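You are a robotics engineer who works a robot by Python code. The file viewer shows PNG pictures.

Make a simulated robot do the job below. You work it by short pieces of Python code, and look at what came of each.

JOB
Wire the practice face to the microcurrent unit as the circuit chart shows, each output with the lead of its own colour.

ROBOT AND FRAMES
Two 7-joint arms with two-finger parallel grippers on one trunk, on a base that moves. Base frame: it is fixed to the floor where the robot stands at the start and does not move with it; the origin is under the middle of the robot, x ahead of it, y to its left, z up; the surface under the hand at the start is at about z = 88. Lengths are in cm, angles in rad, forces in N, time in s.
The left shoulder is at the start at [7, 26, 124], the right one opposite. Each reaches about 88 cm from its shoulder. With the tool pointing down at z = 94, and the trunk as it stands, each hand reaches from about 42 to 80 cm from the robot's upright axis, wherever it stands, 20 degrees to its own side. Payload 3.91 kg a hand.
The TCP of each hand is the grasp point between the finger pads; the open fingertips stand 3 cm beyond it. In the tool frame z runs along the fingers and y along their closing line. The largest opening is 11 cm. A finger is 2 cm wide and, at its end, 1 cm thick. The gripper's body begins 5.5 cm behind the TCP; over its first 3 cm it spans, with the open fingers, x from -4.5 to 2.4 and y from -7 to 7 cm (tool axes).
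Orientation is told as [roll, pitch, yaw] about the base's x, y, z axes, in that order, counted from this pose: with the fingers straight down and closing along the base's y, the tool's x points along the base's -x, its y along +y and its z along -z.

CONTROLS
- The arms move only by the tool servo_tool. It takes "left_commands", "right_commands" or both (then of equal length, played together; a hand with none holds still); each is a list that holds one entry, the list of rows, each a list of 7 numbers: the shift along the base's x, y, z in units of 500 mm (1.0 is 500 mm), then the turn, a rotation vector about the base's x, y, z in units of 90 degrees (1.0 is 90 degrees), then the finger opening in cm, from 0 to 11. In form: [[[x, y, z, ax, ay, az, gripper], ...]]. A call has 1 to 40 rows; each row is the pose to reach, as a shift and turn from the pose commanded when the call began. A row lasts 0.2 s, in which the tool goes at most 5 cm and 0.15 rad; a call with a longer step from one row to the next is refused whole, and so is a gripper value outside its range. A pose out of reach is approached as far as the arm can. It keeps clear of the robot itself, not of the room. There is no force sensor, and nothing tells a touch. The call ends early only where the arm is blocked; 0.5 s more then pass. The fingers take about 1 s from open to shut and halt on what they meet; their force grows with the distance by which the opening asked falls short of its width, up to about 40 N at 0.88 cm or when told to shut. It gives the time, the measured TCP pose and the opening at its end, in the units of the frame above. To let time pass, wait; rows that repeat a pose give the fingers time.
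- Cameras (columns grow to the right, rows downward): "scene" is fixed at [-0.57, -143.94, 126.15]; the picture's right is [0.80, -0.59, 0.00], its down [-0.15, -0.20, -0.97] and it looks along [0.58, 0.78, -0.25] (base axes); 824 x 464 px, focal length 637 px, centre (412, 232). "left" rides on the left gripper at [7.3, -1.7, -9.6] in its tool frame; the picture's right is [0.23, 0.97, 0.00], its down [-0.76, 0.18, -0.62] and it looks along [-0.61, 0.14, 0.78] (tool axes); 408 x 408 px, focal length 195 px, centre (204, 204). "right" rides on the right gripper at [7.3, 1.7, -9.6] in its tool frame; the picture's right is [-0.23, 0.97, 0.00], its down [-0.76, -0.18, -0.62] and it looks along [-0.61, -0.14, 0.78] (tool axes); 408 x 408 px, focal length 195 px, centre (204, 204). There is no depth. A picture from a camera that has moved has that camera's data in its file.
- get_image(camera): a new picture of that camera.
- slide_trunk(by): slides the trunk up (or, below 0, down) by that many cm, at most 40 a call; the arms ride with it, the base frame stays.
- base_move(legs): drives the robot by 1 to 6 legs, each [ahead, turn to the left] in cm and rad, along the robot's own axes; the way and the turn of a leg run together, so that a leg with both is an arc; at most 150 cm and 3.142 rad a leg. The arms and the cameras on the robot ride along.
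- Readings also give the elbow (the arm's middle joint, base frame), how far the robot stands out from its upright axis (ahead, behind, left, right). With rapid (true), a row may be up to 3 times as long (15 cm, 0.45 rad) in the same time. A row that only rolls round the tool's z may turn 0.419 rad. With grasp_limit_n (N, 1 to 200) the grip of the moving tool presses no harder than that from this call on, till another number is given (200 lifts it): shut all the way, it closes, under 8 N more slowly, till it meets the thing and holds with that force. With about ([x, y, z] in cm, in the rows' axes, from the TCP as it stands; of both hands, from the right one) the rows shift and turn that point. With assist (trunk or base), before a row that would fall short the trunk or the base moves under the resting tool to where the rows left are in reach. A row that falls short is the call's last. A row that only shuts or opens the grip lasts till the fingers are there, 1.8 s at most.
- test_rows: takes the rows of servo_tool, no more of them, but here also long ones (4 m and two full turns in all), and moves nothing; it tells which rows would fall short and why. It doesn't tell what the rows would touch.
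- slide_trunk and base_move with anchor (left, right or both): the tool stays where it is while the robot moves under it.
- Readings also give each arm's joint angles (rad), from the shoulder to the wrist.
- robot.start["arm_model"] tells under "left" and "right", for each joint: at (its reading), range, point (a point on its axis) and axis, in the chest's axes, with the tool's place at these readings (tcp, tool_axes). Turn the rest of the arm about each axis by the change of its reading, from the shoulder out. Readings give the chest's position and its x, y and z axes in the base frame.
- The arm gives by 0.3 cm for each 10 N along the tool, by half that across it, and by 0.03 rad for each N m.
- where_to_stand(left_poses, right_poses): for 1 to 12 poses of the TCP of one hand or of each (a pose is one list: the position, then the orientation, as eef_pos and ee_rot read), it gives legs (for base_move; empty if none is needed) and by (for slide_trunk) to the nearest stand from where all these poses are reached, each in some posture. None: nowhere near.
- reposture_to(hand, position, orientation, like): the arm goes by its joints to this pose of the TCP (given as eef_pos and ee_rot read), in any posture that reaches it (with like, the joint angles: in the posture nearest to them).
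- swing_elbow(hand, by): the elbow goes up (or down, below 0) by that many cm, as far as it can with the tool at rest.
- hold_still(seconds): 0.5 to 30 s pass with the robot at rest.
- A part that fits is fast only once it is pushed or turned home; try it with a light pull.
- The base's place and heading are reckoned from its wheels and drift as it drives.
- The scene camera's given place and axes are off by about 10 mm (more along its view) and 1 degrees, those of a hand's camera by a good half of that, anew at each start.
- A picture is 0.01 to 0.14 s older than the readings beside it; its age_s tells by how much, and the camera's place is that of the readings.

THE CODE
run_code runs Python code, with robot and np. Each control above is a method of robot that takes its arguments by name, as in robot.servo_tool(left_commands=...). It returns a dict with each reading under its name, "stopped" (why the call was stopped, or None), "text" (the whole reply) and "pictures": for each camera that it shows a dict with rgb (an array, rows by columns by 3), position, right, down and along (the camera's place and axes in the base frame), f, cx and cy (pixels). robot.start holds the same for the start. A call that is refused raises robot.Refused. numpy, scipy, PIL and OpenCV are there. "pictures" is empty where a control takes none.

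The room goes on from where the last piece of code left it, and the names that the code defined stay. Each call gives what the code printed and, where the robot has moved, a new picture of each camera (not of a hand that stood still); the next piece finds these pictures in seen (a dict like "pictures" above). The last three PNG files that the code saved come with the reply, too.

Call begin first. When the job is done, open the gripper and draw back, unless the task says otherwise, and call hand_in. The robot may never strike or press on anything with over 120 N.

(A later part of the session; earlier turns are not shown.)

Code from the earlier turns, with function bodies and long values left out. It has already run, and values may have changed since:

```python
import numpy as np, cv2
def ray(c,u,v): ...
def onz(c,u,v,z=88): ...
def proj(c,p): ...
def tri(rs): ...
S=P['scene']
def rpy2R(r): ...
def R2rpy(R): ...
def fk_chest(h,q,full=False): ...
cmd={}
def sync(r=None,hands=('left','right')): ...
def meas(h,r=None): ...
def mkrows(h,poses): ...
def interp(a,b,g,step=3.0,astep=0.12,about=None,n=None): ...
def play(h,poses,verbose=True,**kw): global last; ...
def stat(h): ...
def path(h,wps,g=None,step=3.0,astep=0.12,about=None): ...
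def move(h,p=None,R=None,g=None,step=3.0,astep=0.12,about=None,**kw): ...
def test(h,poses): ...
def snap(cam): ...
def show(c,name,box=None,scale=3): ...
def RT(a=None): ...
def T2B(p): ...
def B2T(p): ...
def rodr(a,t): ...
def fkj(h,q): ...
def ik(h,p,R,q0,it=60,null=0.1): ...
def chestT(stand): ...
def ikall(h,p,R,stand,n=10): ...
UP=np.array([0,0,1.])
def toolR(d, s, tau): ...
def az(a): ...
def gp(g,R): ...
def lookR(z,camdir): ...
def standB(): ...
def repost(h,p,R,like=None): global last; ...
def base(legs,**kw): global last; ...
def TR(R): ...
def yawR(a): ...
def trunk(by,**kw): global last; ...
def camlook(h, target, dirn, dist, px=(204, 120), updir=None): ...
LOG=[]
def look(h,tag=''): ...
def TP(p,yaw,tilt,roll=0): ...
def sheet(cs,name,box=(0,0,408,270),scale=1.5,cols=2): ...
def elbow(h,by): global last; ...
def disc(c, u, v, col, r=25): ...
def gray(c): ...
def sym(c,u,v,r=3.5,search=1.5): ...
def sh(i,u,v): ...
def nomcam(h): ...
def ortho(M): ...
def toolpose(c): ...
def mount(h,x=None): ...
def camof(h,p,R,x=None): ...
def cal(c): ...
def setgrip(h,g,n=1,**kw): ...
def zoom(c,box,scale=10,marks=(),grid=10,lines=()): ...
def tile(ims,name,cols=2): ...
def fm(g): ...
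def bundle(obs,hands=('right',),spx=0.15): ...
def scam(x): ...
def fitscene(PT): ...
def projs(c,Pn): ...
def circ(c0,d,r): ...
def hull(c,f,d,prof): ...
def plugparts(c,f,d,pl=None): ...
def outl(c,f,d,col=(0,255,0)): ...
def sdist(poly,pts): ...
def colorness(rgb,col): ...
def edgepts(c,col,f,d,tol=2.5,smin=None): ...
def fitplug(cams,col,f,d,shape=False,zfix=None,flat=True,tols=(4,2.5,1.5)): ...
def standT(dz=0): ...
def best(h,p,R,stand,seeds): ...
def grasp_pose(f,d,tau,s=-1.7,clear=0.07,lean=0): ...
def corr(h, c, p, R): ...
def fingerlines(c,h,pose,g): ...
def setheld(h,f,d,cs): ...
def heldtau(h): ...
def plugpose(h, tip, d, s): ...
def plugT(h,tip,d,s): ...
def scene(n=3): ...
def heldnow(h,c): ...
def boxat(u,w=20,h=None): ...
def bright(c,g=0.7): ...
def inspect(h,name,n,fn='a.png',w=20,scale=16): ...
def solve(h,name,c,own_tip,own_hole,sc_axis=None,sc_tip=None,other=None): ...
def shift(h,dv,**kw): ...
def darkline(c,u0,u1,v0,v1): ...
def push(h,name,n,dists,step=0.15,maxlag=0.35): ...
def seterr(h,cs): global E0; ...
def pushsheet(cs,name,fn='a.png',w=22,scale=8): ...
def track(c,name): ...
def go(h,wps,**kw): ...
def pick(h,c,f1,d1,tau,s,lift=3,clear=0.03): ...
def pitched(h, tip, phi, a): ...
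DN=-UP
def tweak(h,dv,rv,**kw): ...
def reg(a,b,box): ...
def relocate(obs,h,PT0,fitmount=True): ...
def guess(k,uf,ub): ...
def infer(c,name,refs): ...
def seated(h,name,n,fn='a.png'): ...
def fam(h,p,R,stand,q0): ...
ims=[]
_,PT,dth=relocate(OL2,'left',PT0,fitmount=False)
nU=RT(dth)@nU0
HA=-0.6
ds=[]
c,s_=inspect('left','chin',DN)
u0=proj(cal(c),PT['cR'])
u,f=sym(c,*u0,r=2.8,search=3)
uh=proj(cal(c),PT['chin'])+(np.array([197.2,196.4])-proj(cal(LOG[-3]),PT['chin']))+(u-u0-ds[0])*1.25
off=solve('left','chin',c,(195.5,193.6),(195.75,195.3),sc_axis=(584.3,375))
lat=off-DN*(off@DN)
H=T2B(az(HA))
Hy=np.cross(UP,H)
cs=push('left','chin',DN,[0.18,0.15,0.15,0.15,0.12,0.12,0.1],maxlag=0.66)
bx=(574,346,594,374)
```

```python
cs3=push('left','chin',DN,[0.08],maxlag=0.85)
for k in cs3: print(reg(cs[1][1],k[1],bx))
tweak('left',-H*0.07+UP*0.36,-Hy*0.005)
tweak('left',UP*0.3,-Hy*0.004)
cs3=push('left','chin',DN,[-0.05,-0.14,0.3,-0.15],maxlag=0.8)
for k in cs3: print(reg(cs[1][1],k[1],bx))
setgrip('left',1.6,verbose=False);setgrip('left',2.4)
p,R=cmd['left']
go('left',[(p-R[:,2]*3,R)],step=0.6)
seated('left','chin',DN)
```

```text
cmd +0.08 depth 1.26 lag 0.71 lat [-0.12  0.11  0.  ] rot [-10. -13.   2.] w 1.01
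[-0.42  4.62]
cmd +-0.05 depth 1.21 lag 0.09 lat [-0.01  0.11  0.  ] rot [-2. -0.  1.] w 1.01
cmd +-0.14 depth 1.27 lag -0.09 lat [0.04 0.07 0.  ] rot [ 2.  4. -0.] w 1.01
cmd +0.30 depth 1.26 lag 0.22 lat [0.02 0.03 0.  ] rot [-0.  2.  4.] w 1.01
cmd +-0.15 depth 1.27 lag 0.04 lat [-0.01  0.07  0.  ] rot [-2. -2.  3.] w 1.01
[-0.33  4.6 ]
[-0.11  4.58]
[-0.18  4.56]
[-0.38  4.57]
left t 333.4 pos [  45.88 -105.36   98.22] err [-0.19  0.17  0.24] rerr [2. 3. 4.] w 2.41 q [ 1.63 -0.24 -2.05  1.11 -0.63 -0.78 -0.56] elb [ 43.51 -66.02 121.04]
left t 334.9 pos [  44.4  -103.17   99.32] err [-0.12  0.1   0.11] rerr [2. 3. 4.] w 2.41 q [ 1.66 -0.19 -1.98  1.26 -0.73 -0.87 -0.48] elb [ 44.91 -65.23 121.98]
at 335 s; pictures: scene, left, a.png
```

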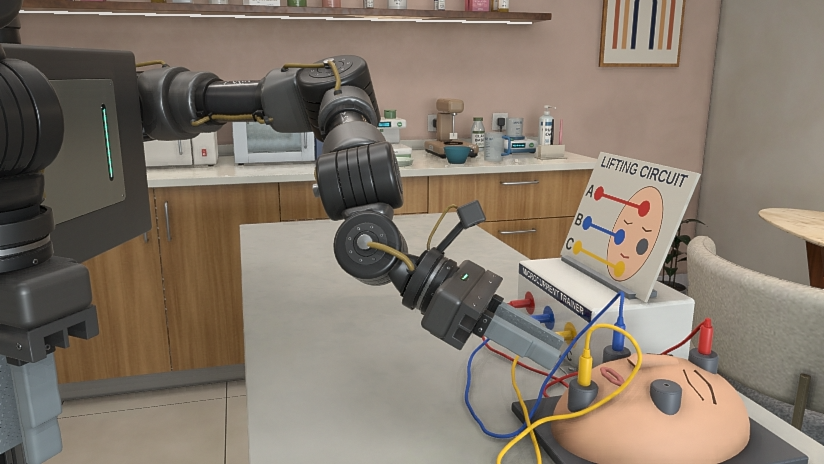

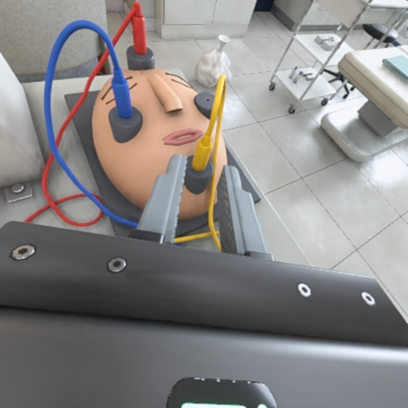

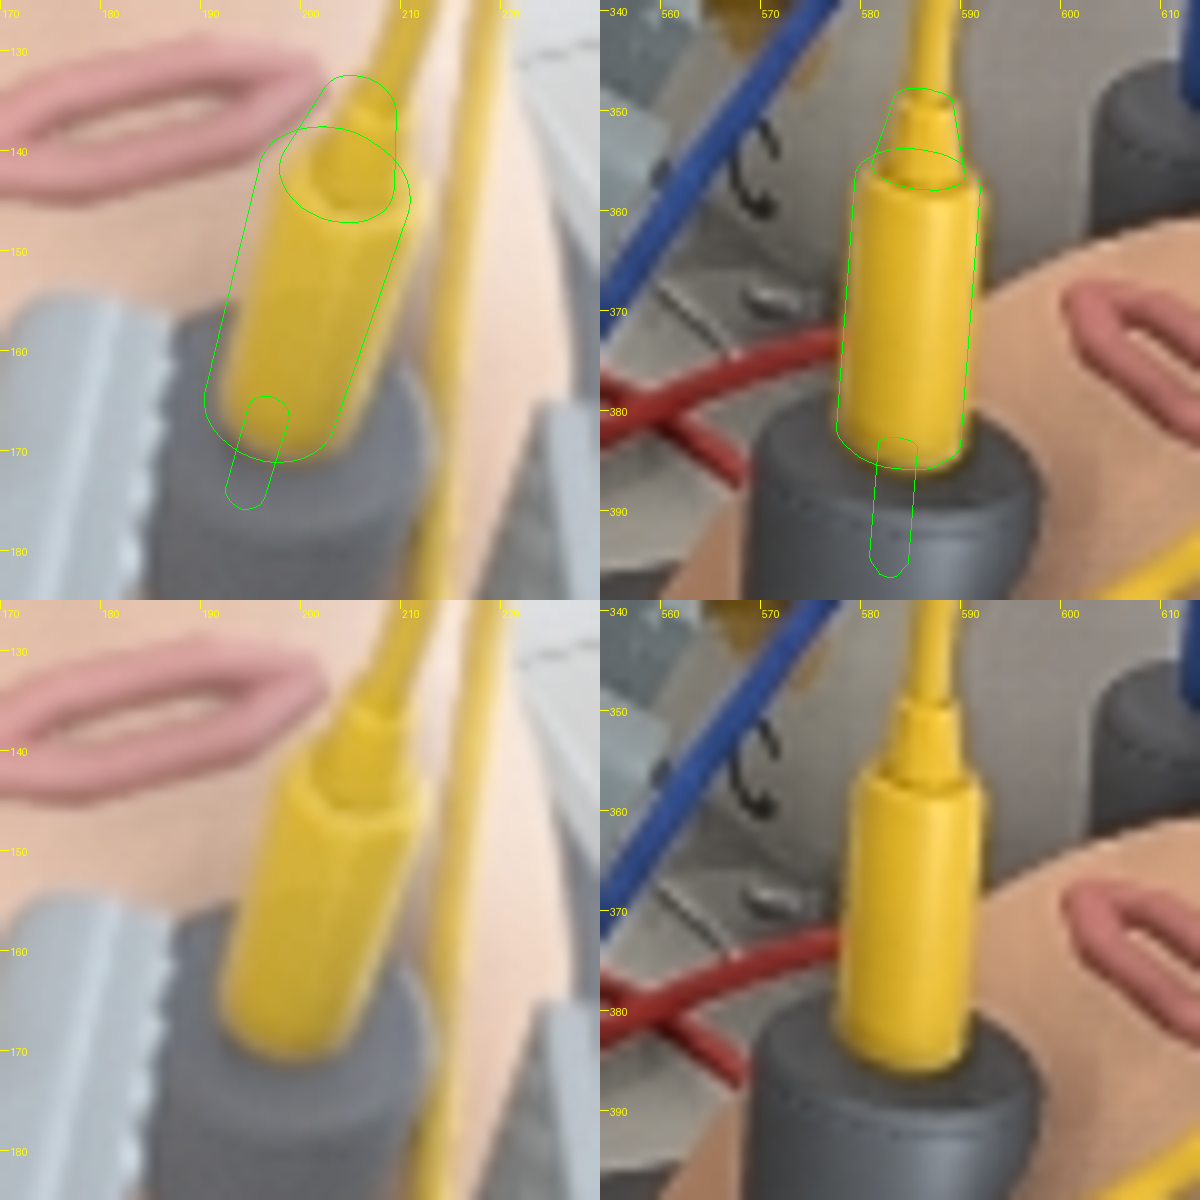

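```python
p,R=cmd['left']
go('left',[(p-R[:,2]*4+UP*3,R)],step=1.5)
go('left',[pitched('left',[72,-66,106],np.pi/2,-0.3)],step=2.0)
setgrip('left',11);setgrip('right',11)
last=robot.hold_still(seconds=5)
c=look('left','final');s_=scene()
show(c,'a.png',(0,0,408,270),3)
ims=[zoom(s_,boxat(proj(s_,PT[n]-v*1.5),26),8,lines=outl(s_,PT[n],v),grid=0) for n,v in [('A',nU),('B',nU),('C',nU),('fore',DN),('cL',DN),('chin',DN)]]
tile(ims,'b.png',3)
for nm,b in dict(face=(640,375,760,455),chart=(600,152,695,215)).items(): print(nm,reg(dict(rgb=S['rgb']),s_,b))
```

```text
left t 336.2 pos [  42.38 -100.1   103.96] err [-0.08  0.16  0.12] rerr [2. 3. 4.] w 2.41 q [ 1.72 -0.15 -1.85  1.44 -0.99 -0.94 -0.33] elb [ 45.8  -64.13 124.8 ]
NOT MOVED: left hand would fall short: row 8 (row 8: joint 6 at its end (1 is at the shoulder); short by 0.8 cm and 0.017 rad; the last pose is in reach with the trunk moved by 5.0 cm; with assist the robot looks for a place from which the rows are in reach)
Traceback (most recent call last):
  File "code100", line 4, in <module>
    go('left',[pitched('left',[72,-66,106],np.pi/2,-0.3)],step=2.0)
    ~~^^^^^^^^^^^^^^^^^^^^^^^^^^^^^^^^^^^^^^^^^^^^^^^^^^^^^^^^^^^^^
  File "code40", line 4, in go
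    if not _go(h,wps,**kw): raise RuntimeError('move failed')
                            ^^^^^^^^^^^^^^^^^^^^^^^^^^^^^^^^^
RuntimeError: move failed
at 336 s; pictures: scene, left
```

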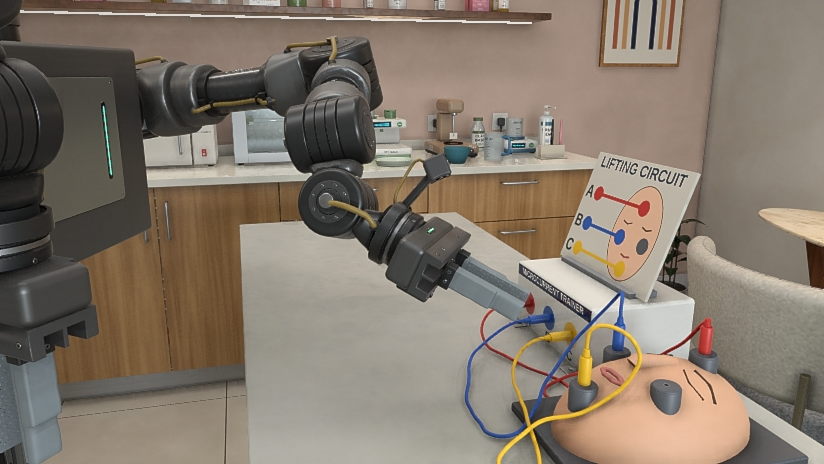

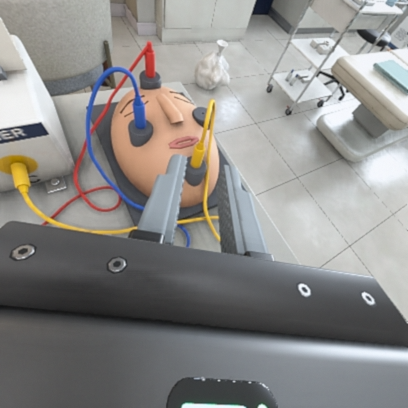

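```python
go('left',[pitched('left',[72,-66,104],1.3,-0.4)],step=2.0)
setgrip('left',11);setgrip('right',11)
last=robot.hold_still(seconds=5)
c=look('left','final');s_=scene()
show(c,'a.png',(0,0,408,270),3)
ims=[zoom(s_,boxat(proj(s_,PT[n]-v*1.5),26),8,lines=outl(s_,PT[n],v),grid=0) for n,v in [('A',nU),('B',nU),('C',nU),('fore',DN),('cL',DN),('chin',DN)]]
tile(ims,'b.png',3)
for nm,b in dict(face=(645,375,760,450),chart=(600,152,695,215)).items(): print(nm,reg(dict(rgb=S['rgb']),s_,b))
```

```text
left t 338.4 pos [ 42.18 -86.43 108.9 ] err [0.07 0.15 0.18] rerr [-2. -3.  2.] w 2.41 q [ 2.11 -0.12 -1.93  1.89 -1.36 -0.43  0.44] elb [ 43.77 -61.06 138.36]
left t 339.5 pos [ 42.11 -86.51 108.67] err [-0.    0.07 -0.05] rerr [ 1. -2.  3.] w 10.97 q [ 2.11 -0.13 -1.93  1.88 -1.36 -0.43  0.44] elb [ 43.26 -60.68 138.  ]
right t 340.7 pos [  0.89 -98.43 103.87] err [ 0.23 -0.05 -0.07] rerr [-0. -1. -2.] w 11.01 q [ 2.43  1.1  -2.22  2.49 -1.37  0.34  1.61] elb [ -22.4  -104.58  133.71]
face [-0. -0.]
chart [0.01 0.  ]
at 346 s; pictures: scene, right, left, a.png, b.png
```

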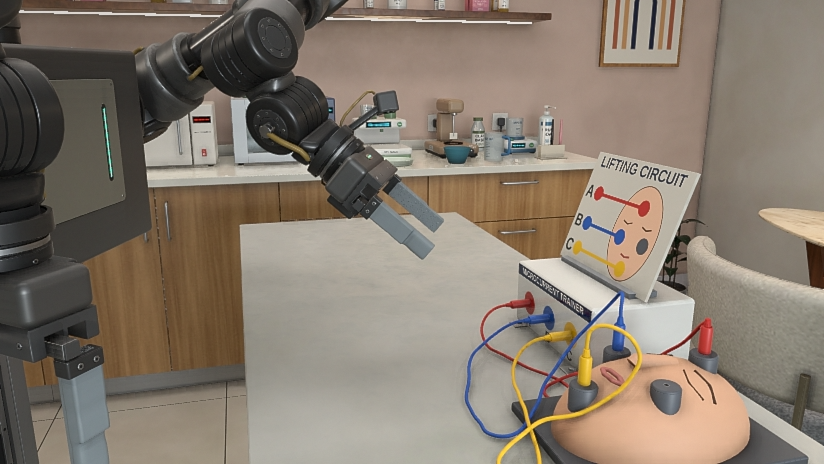

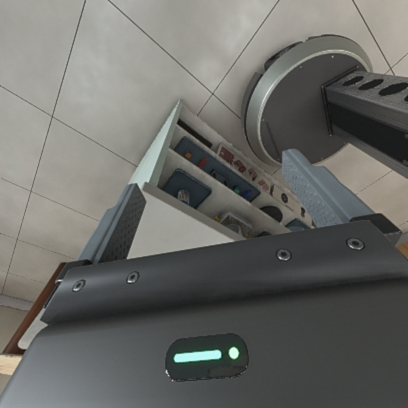

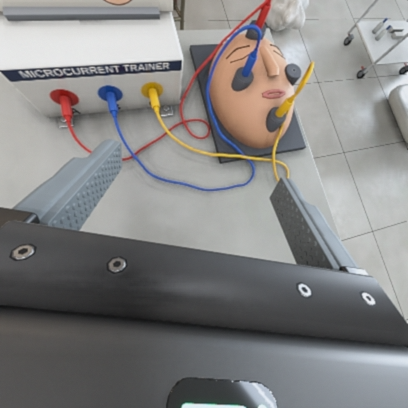

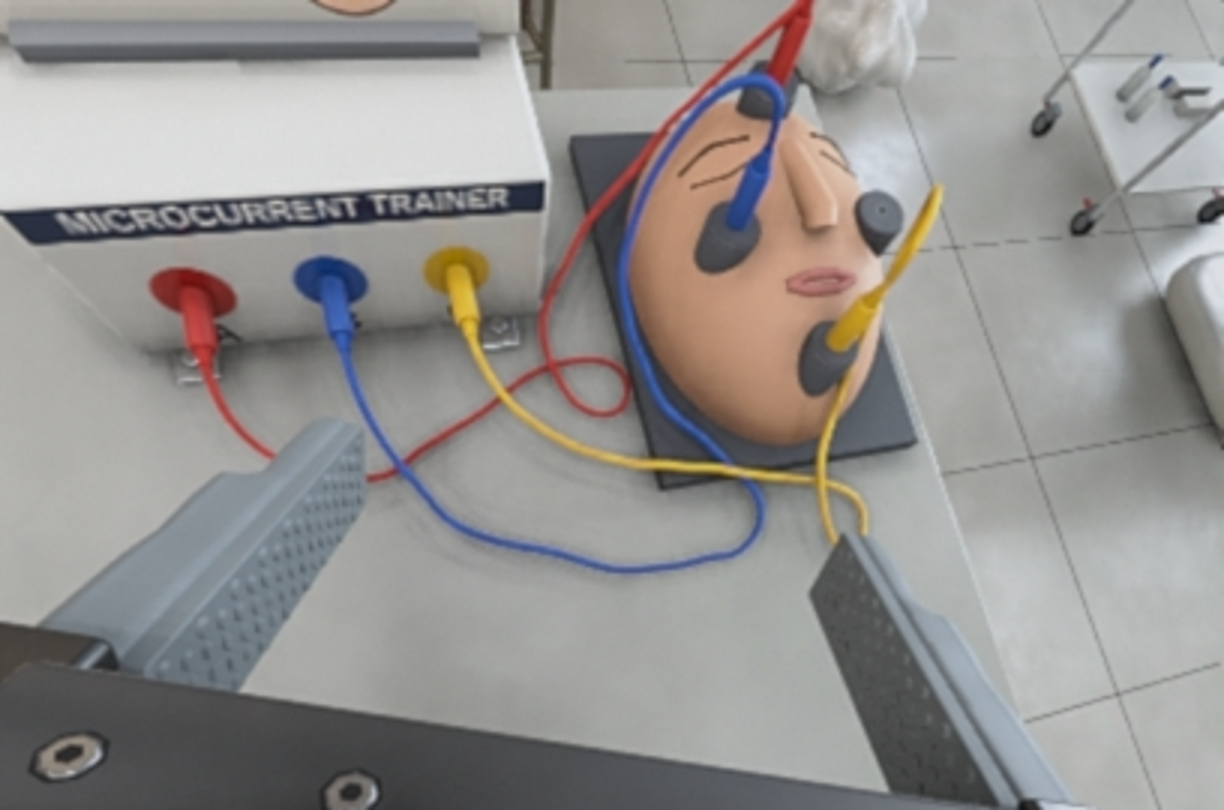

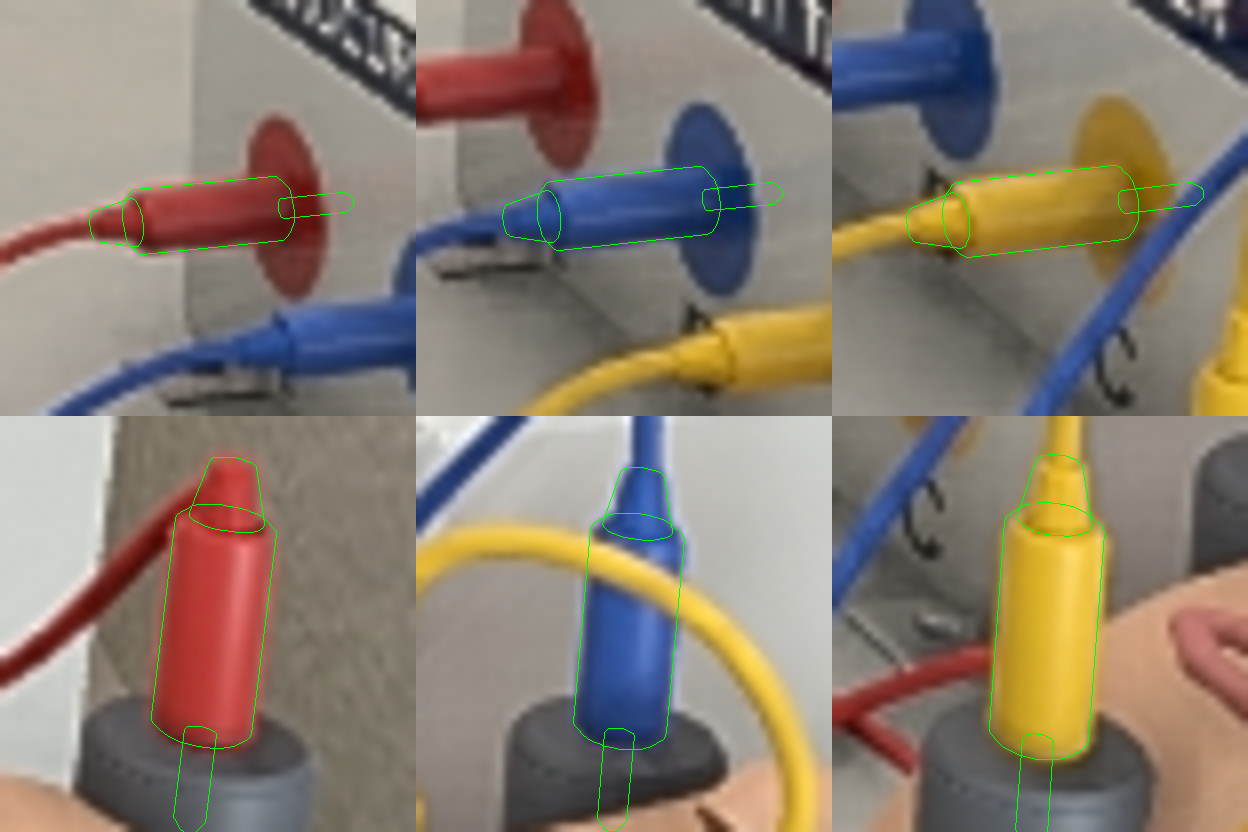

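Request:
hand_in()

```text
Handed in.
```

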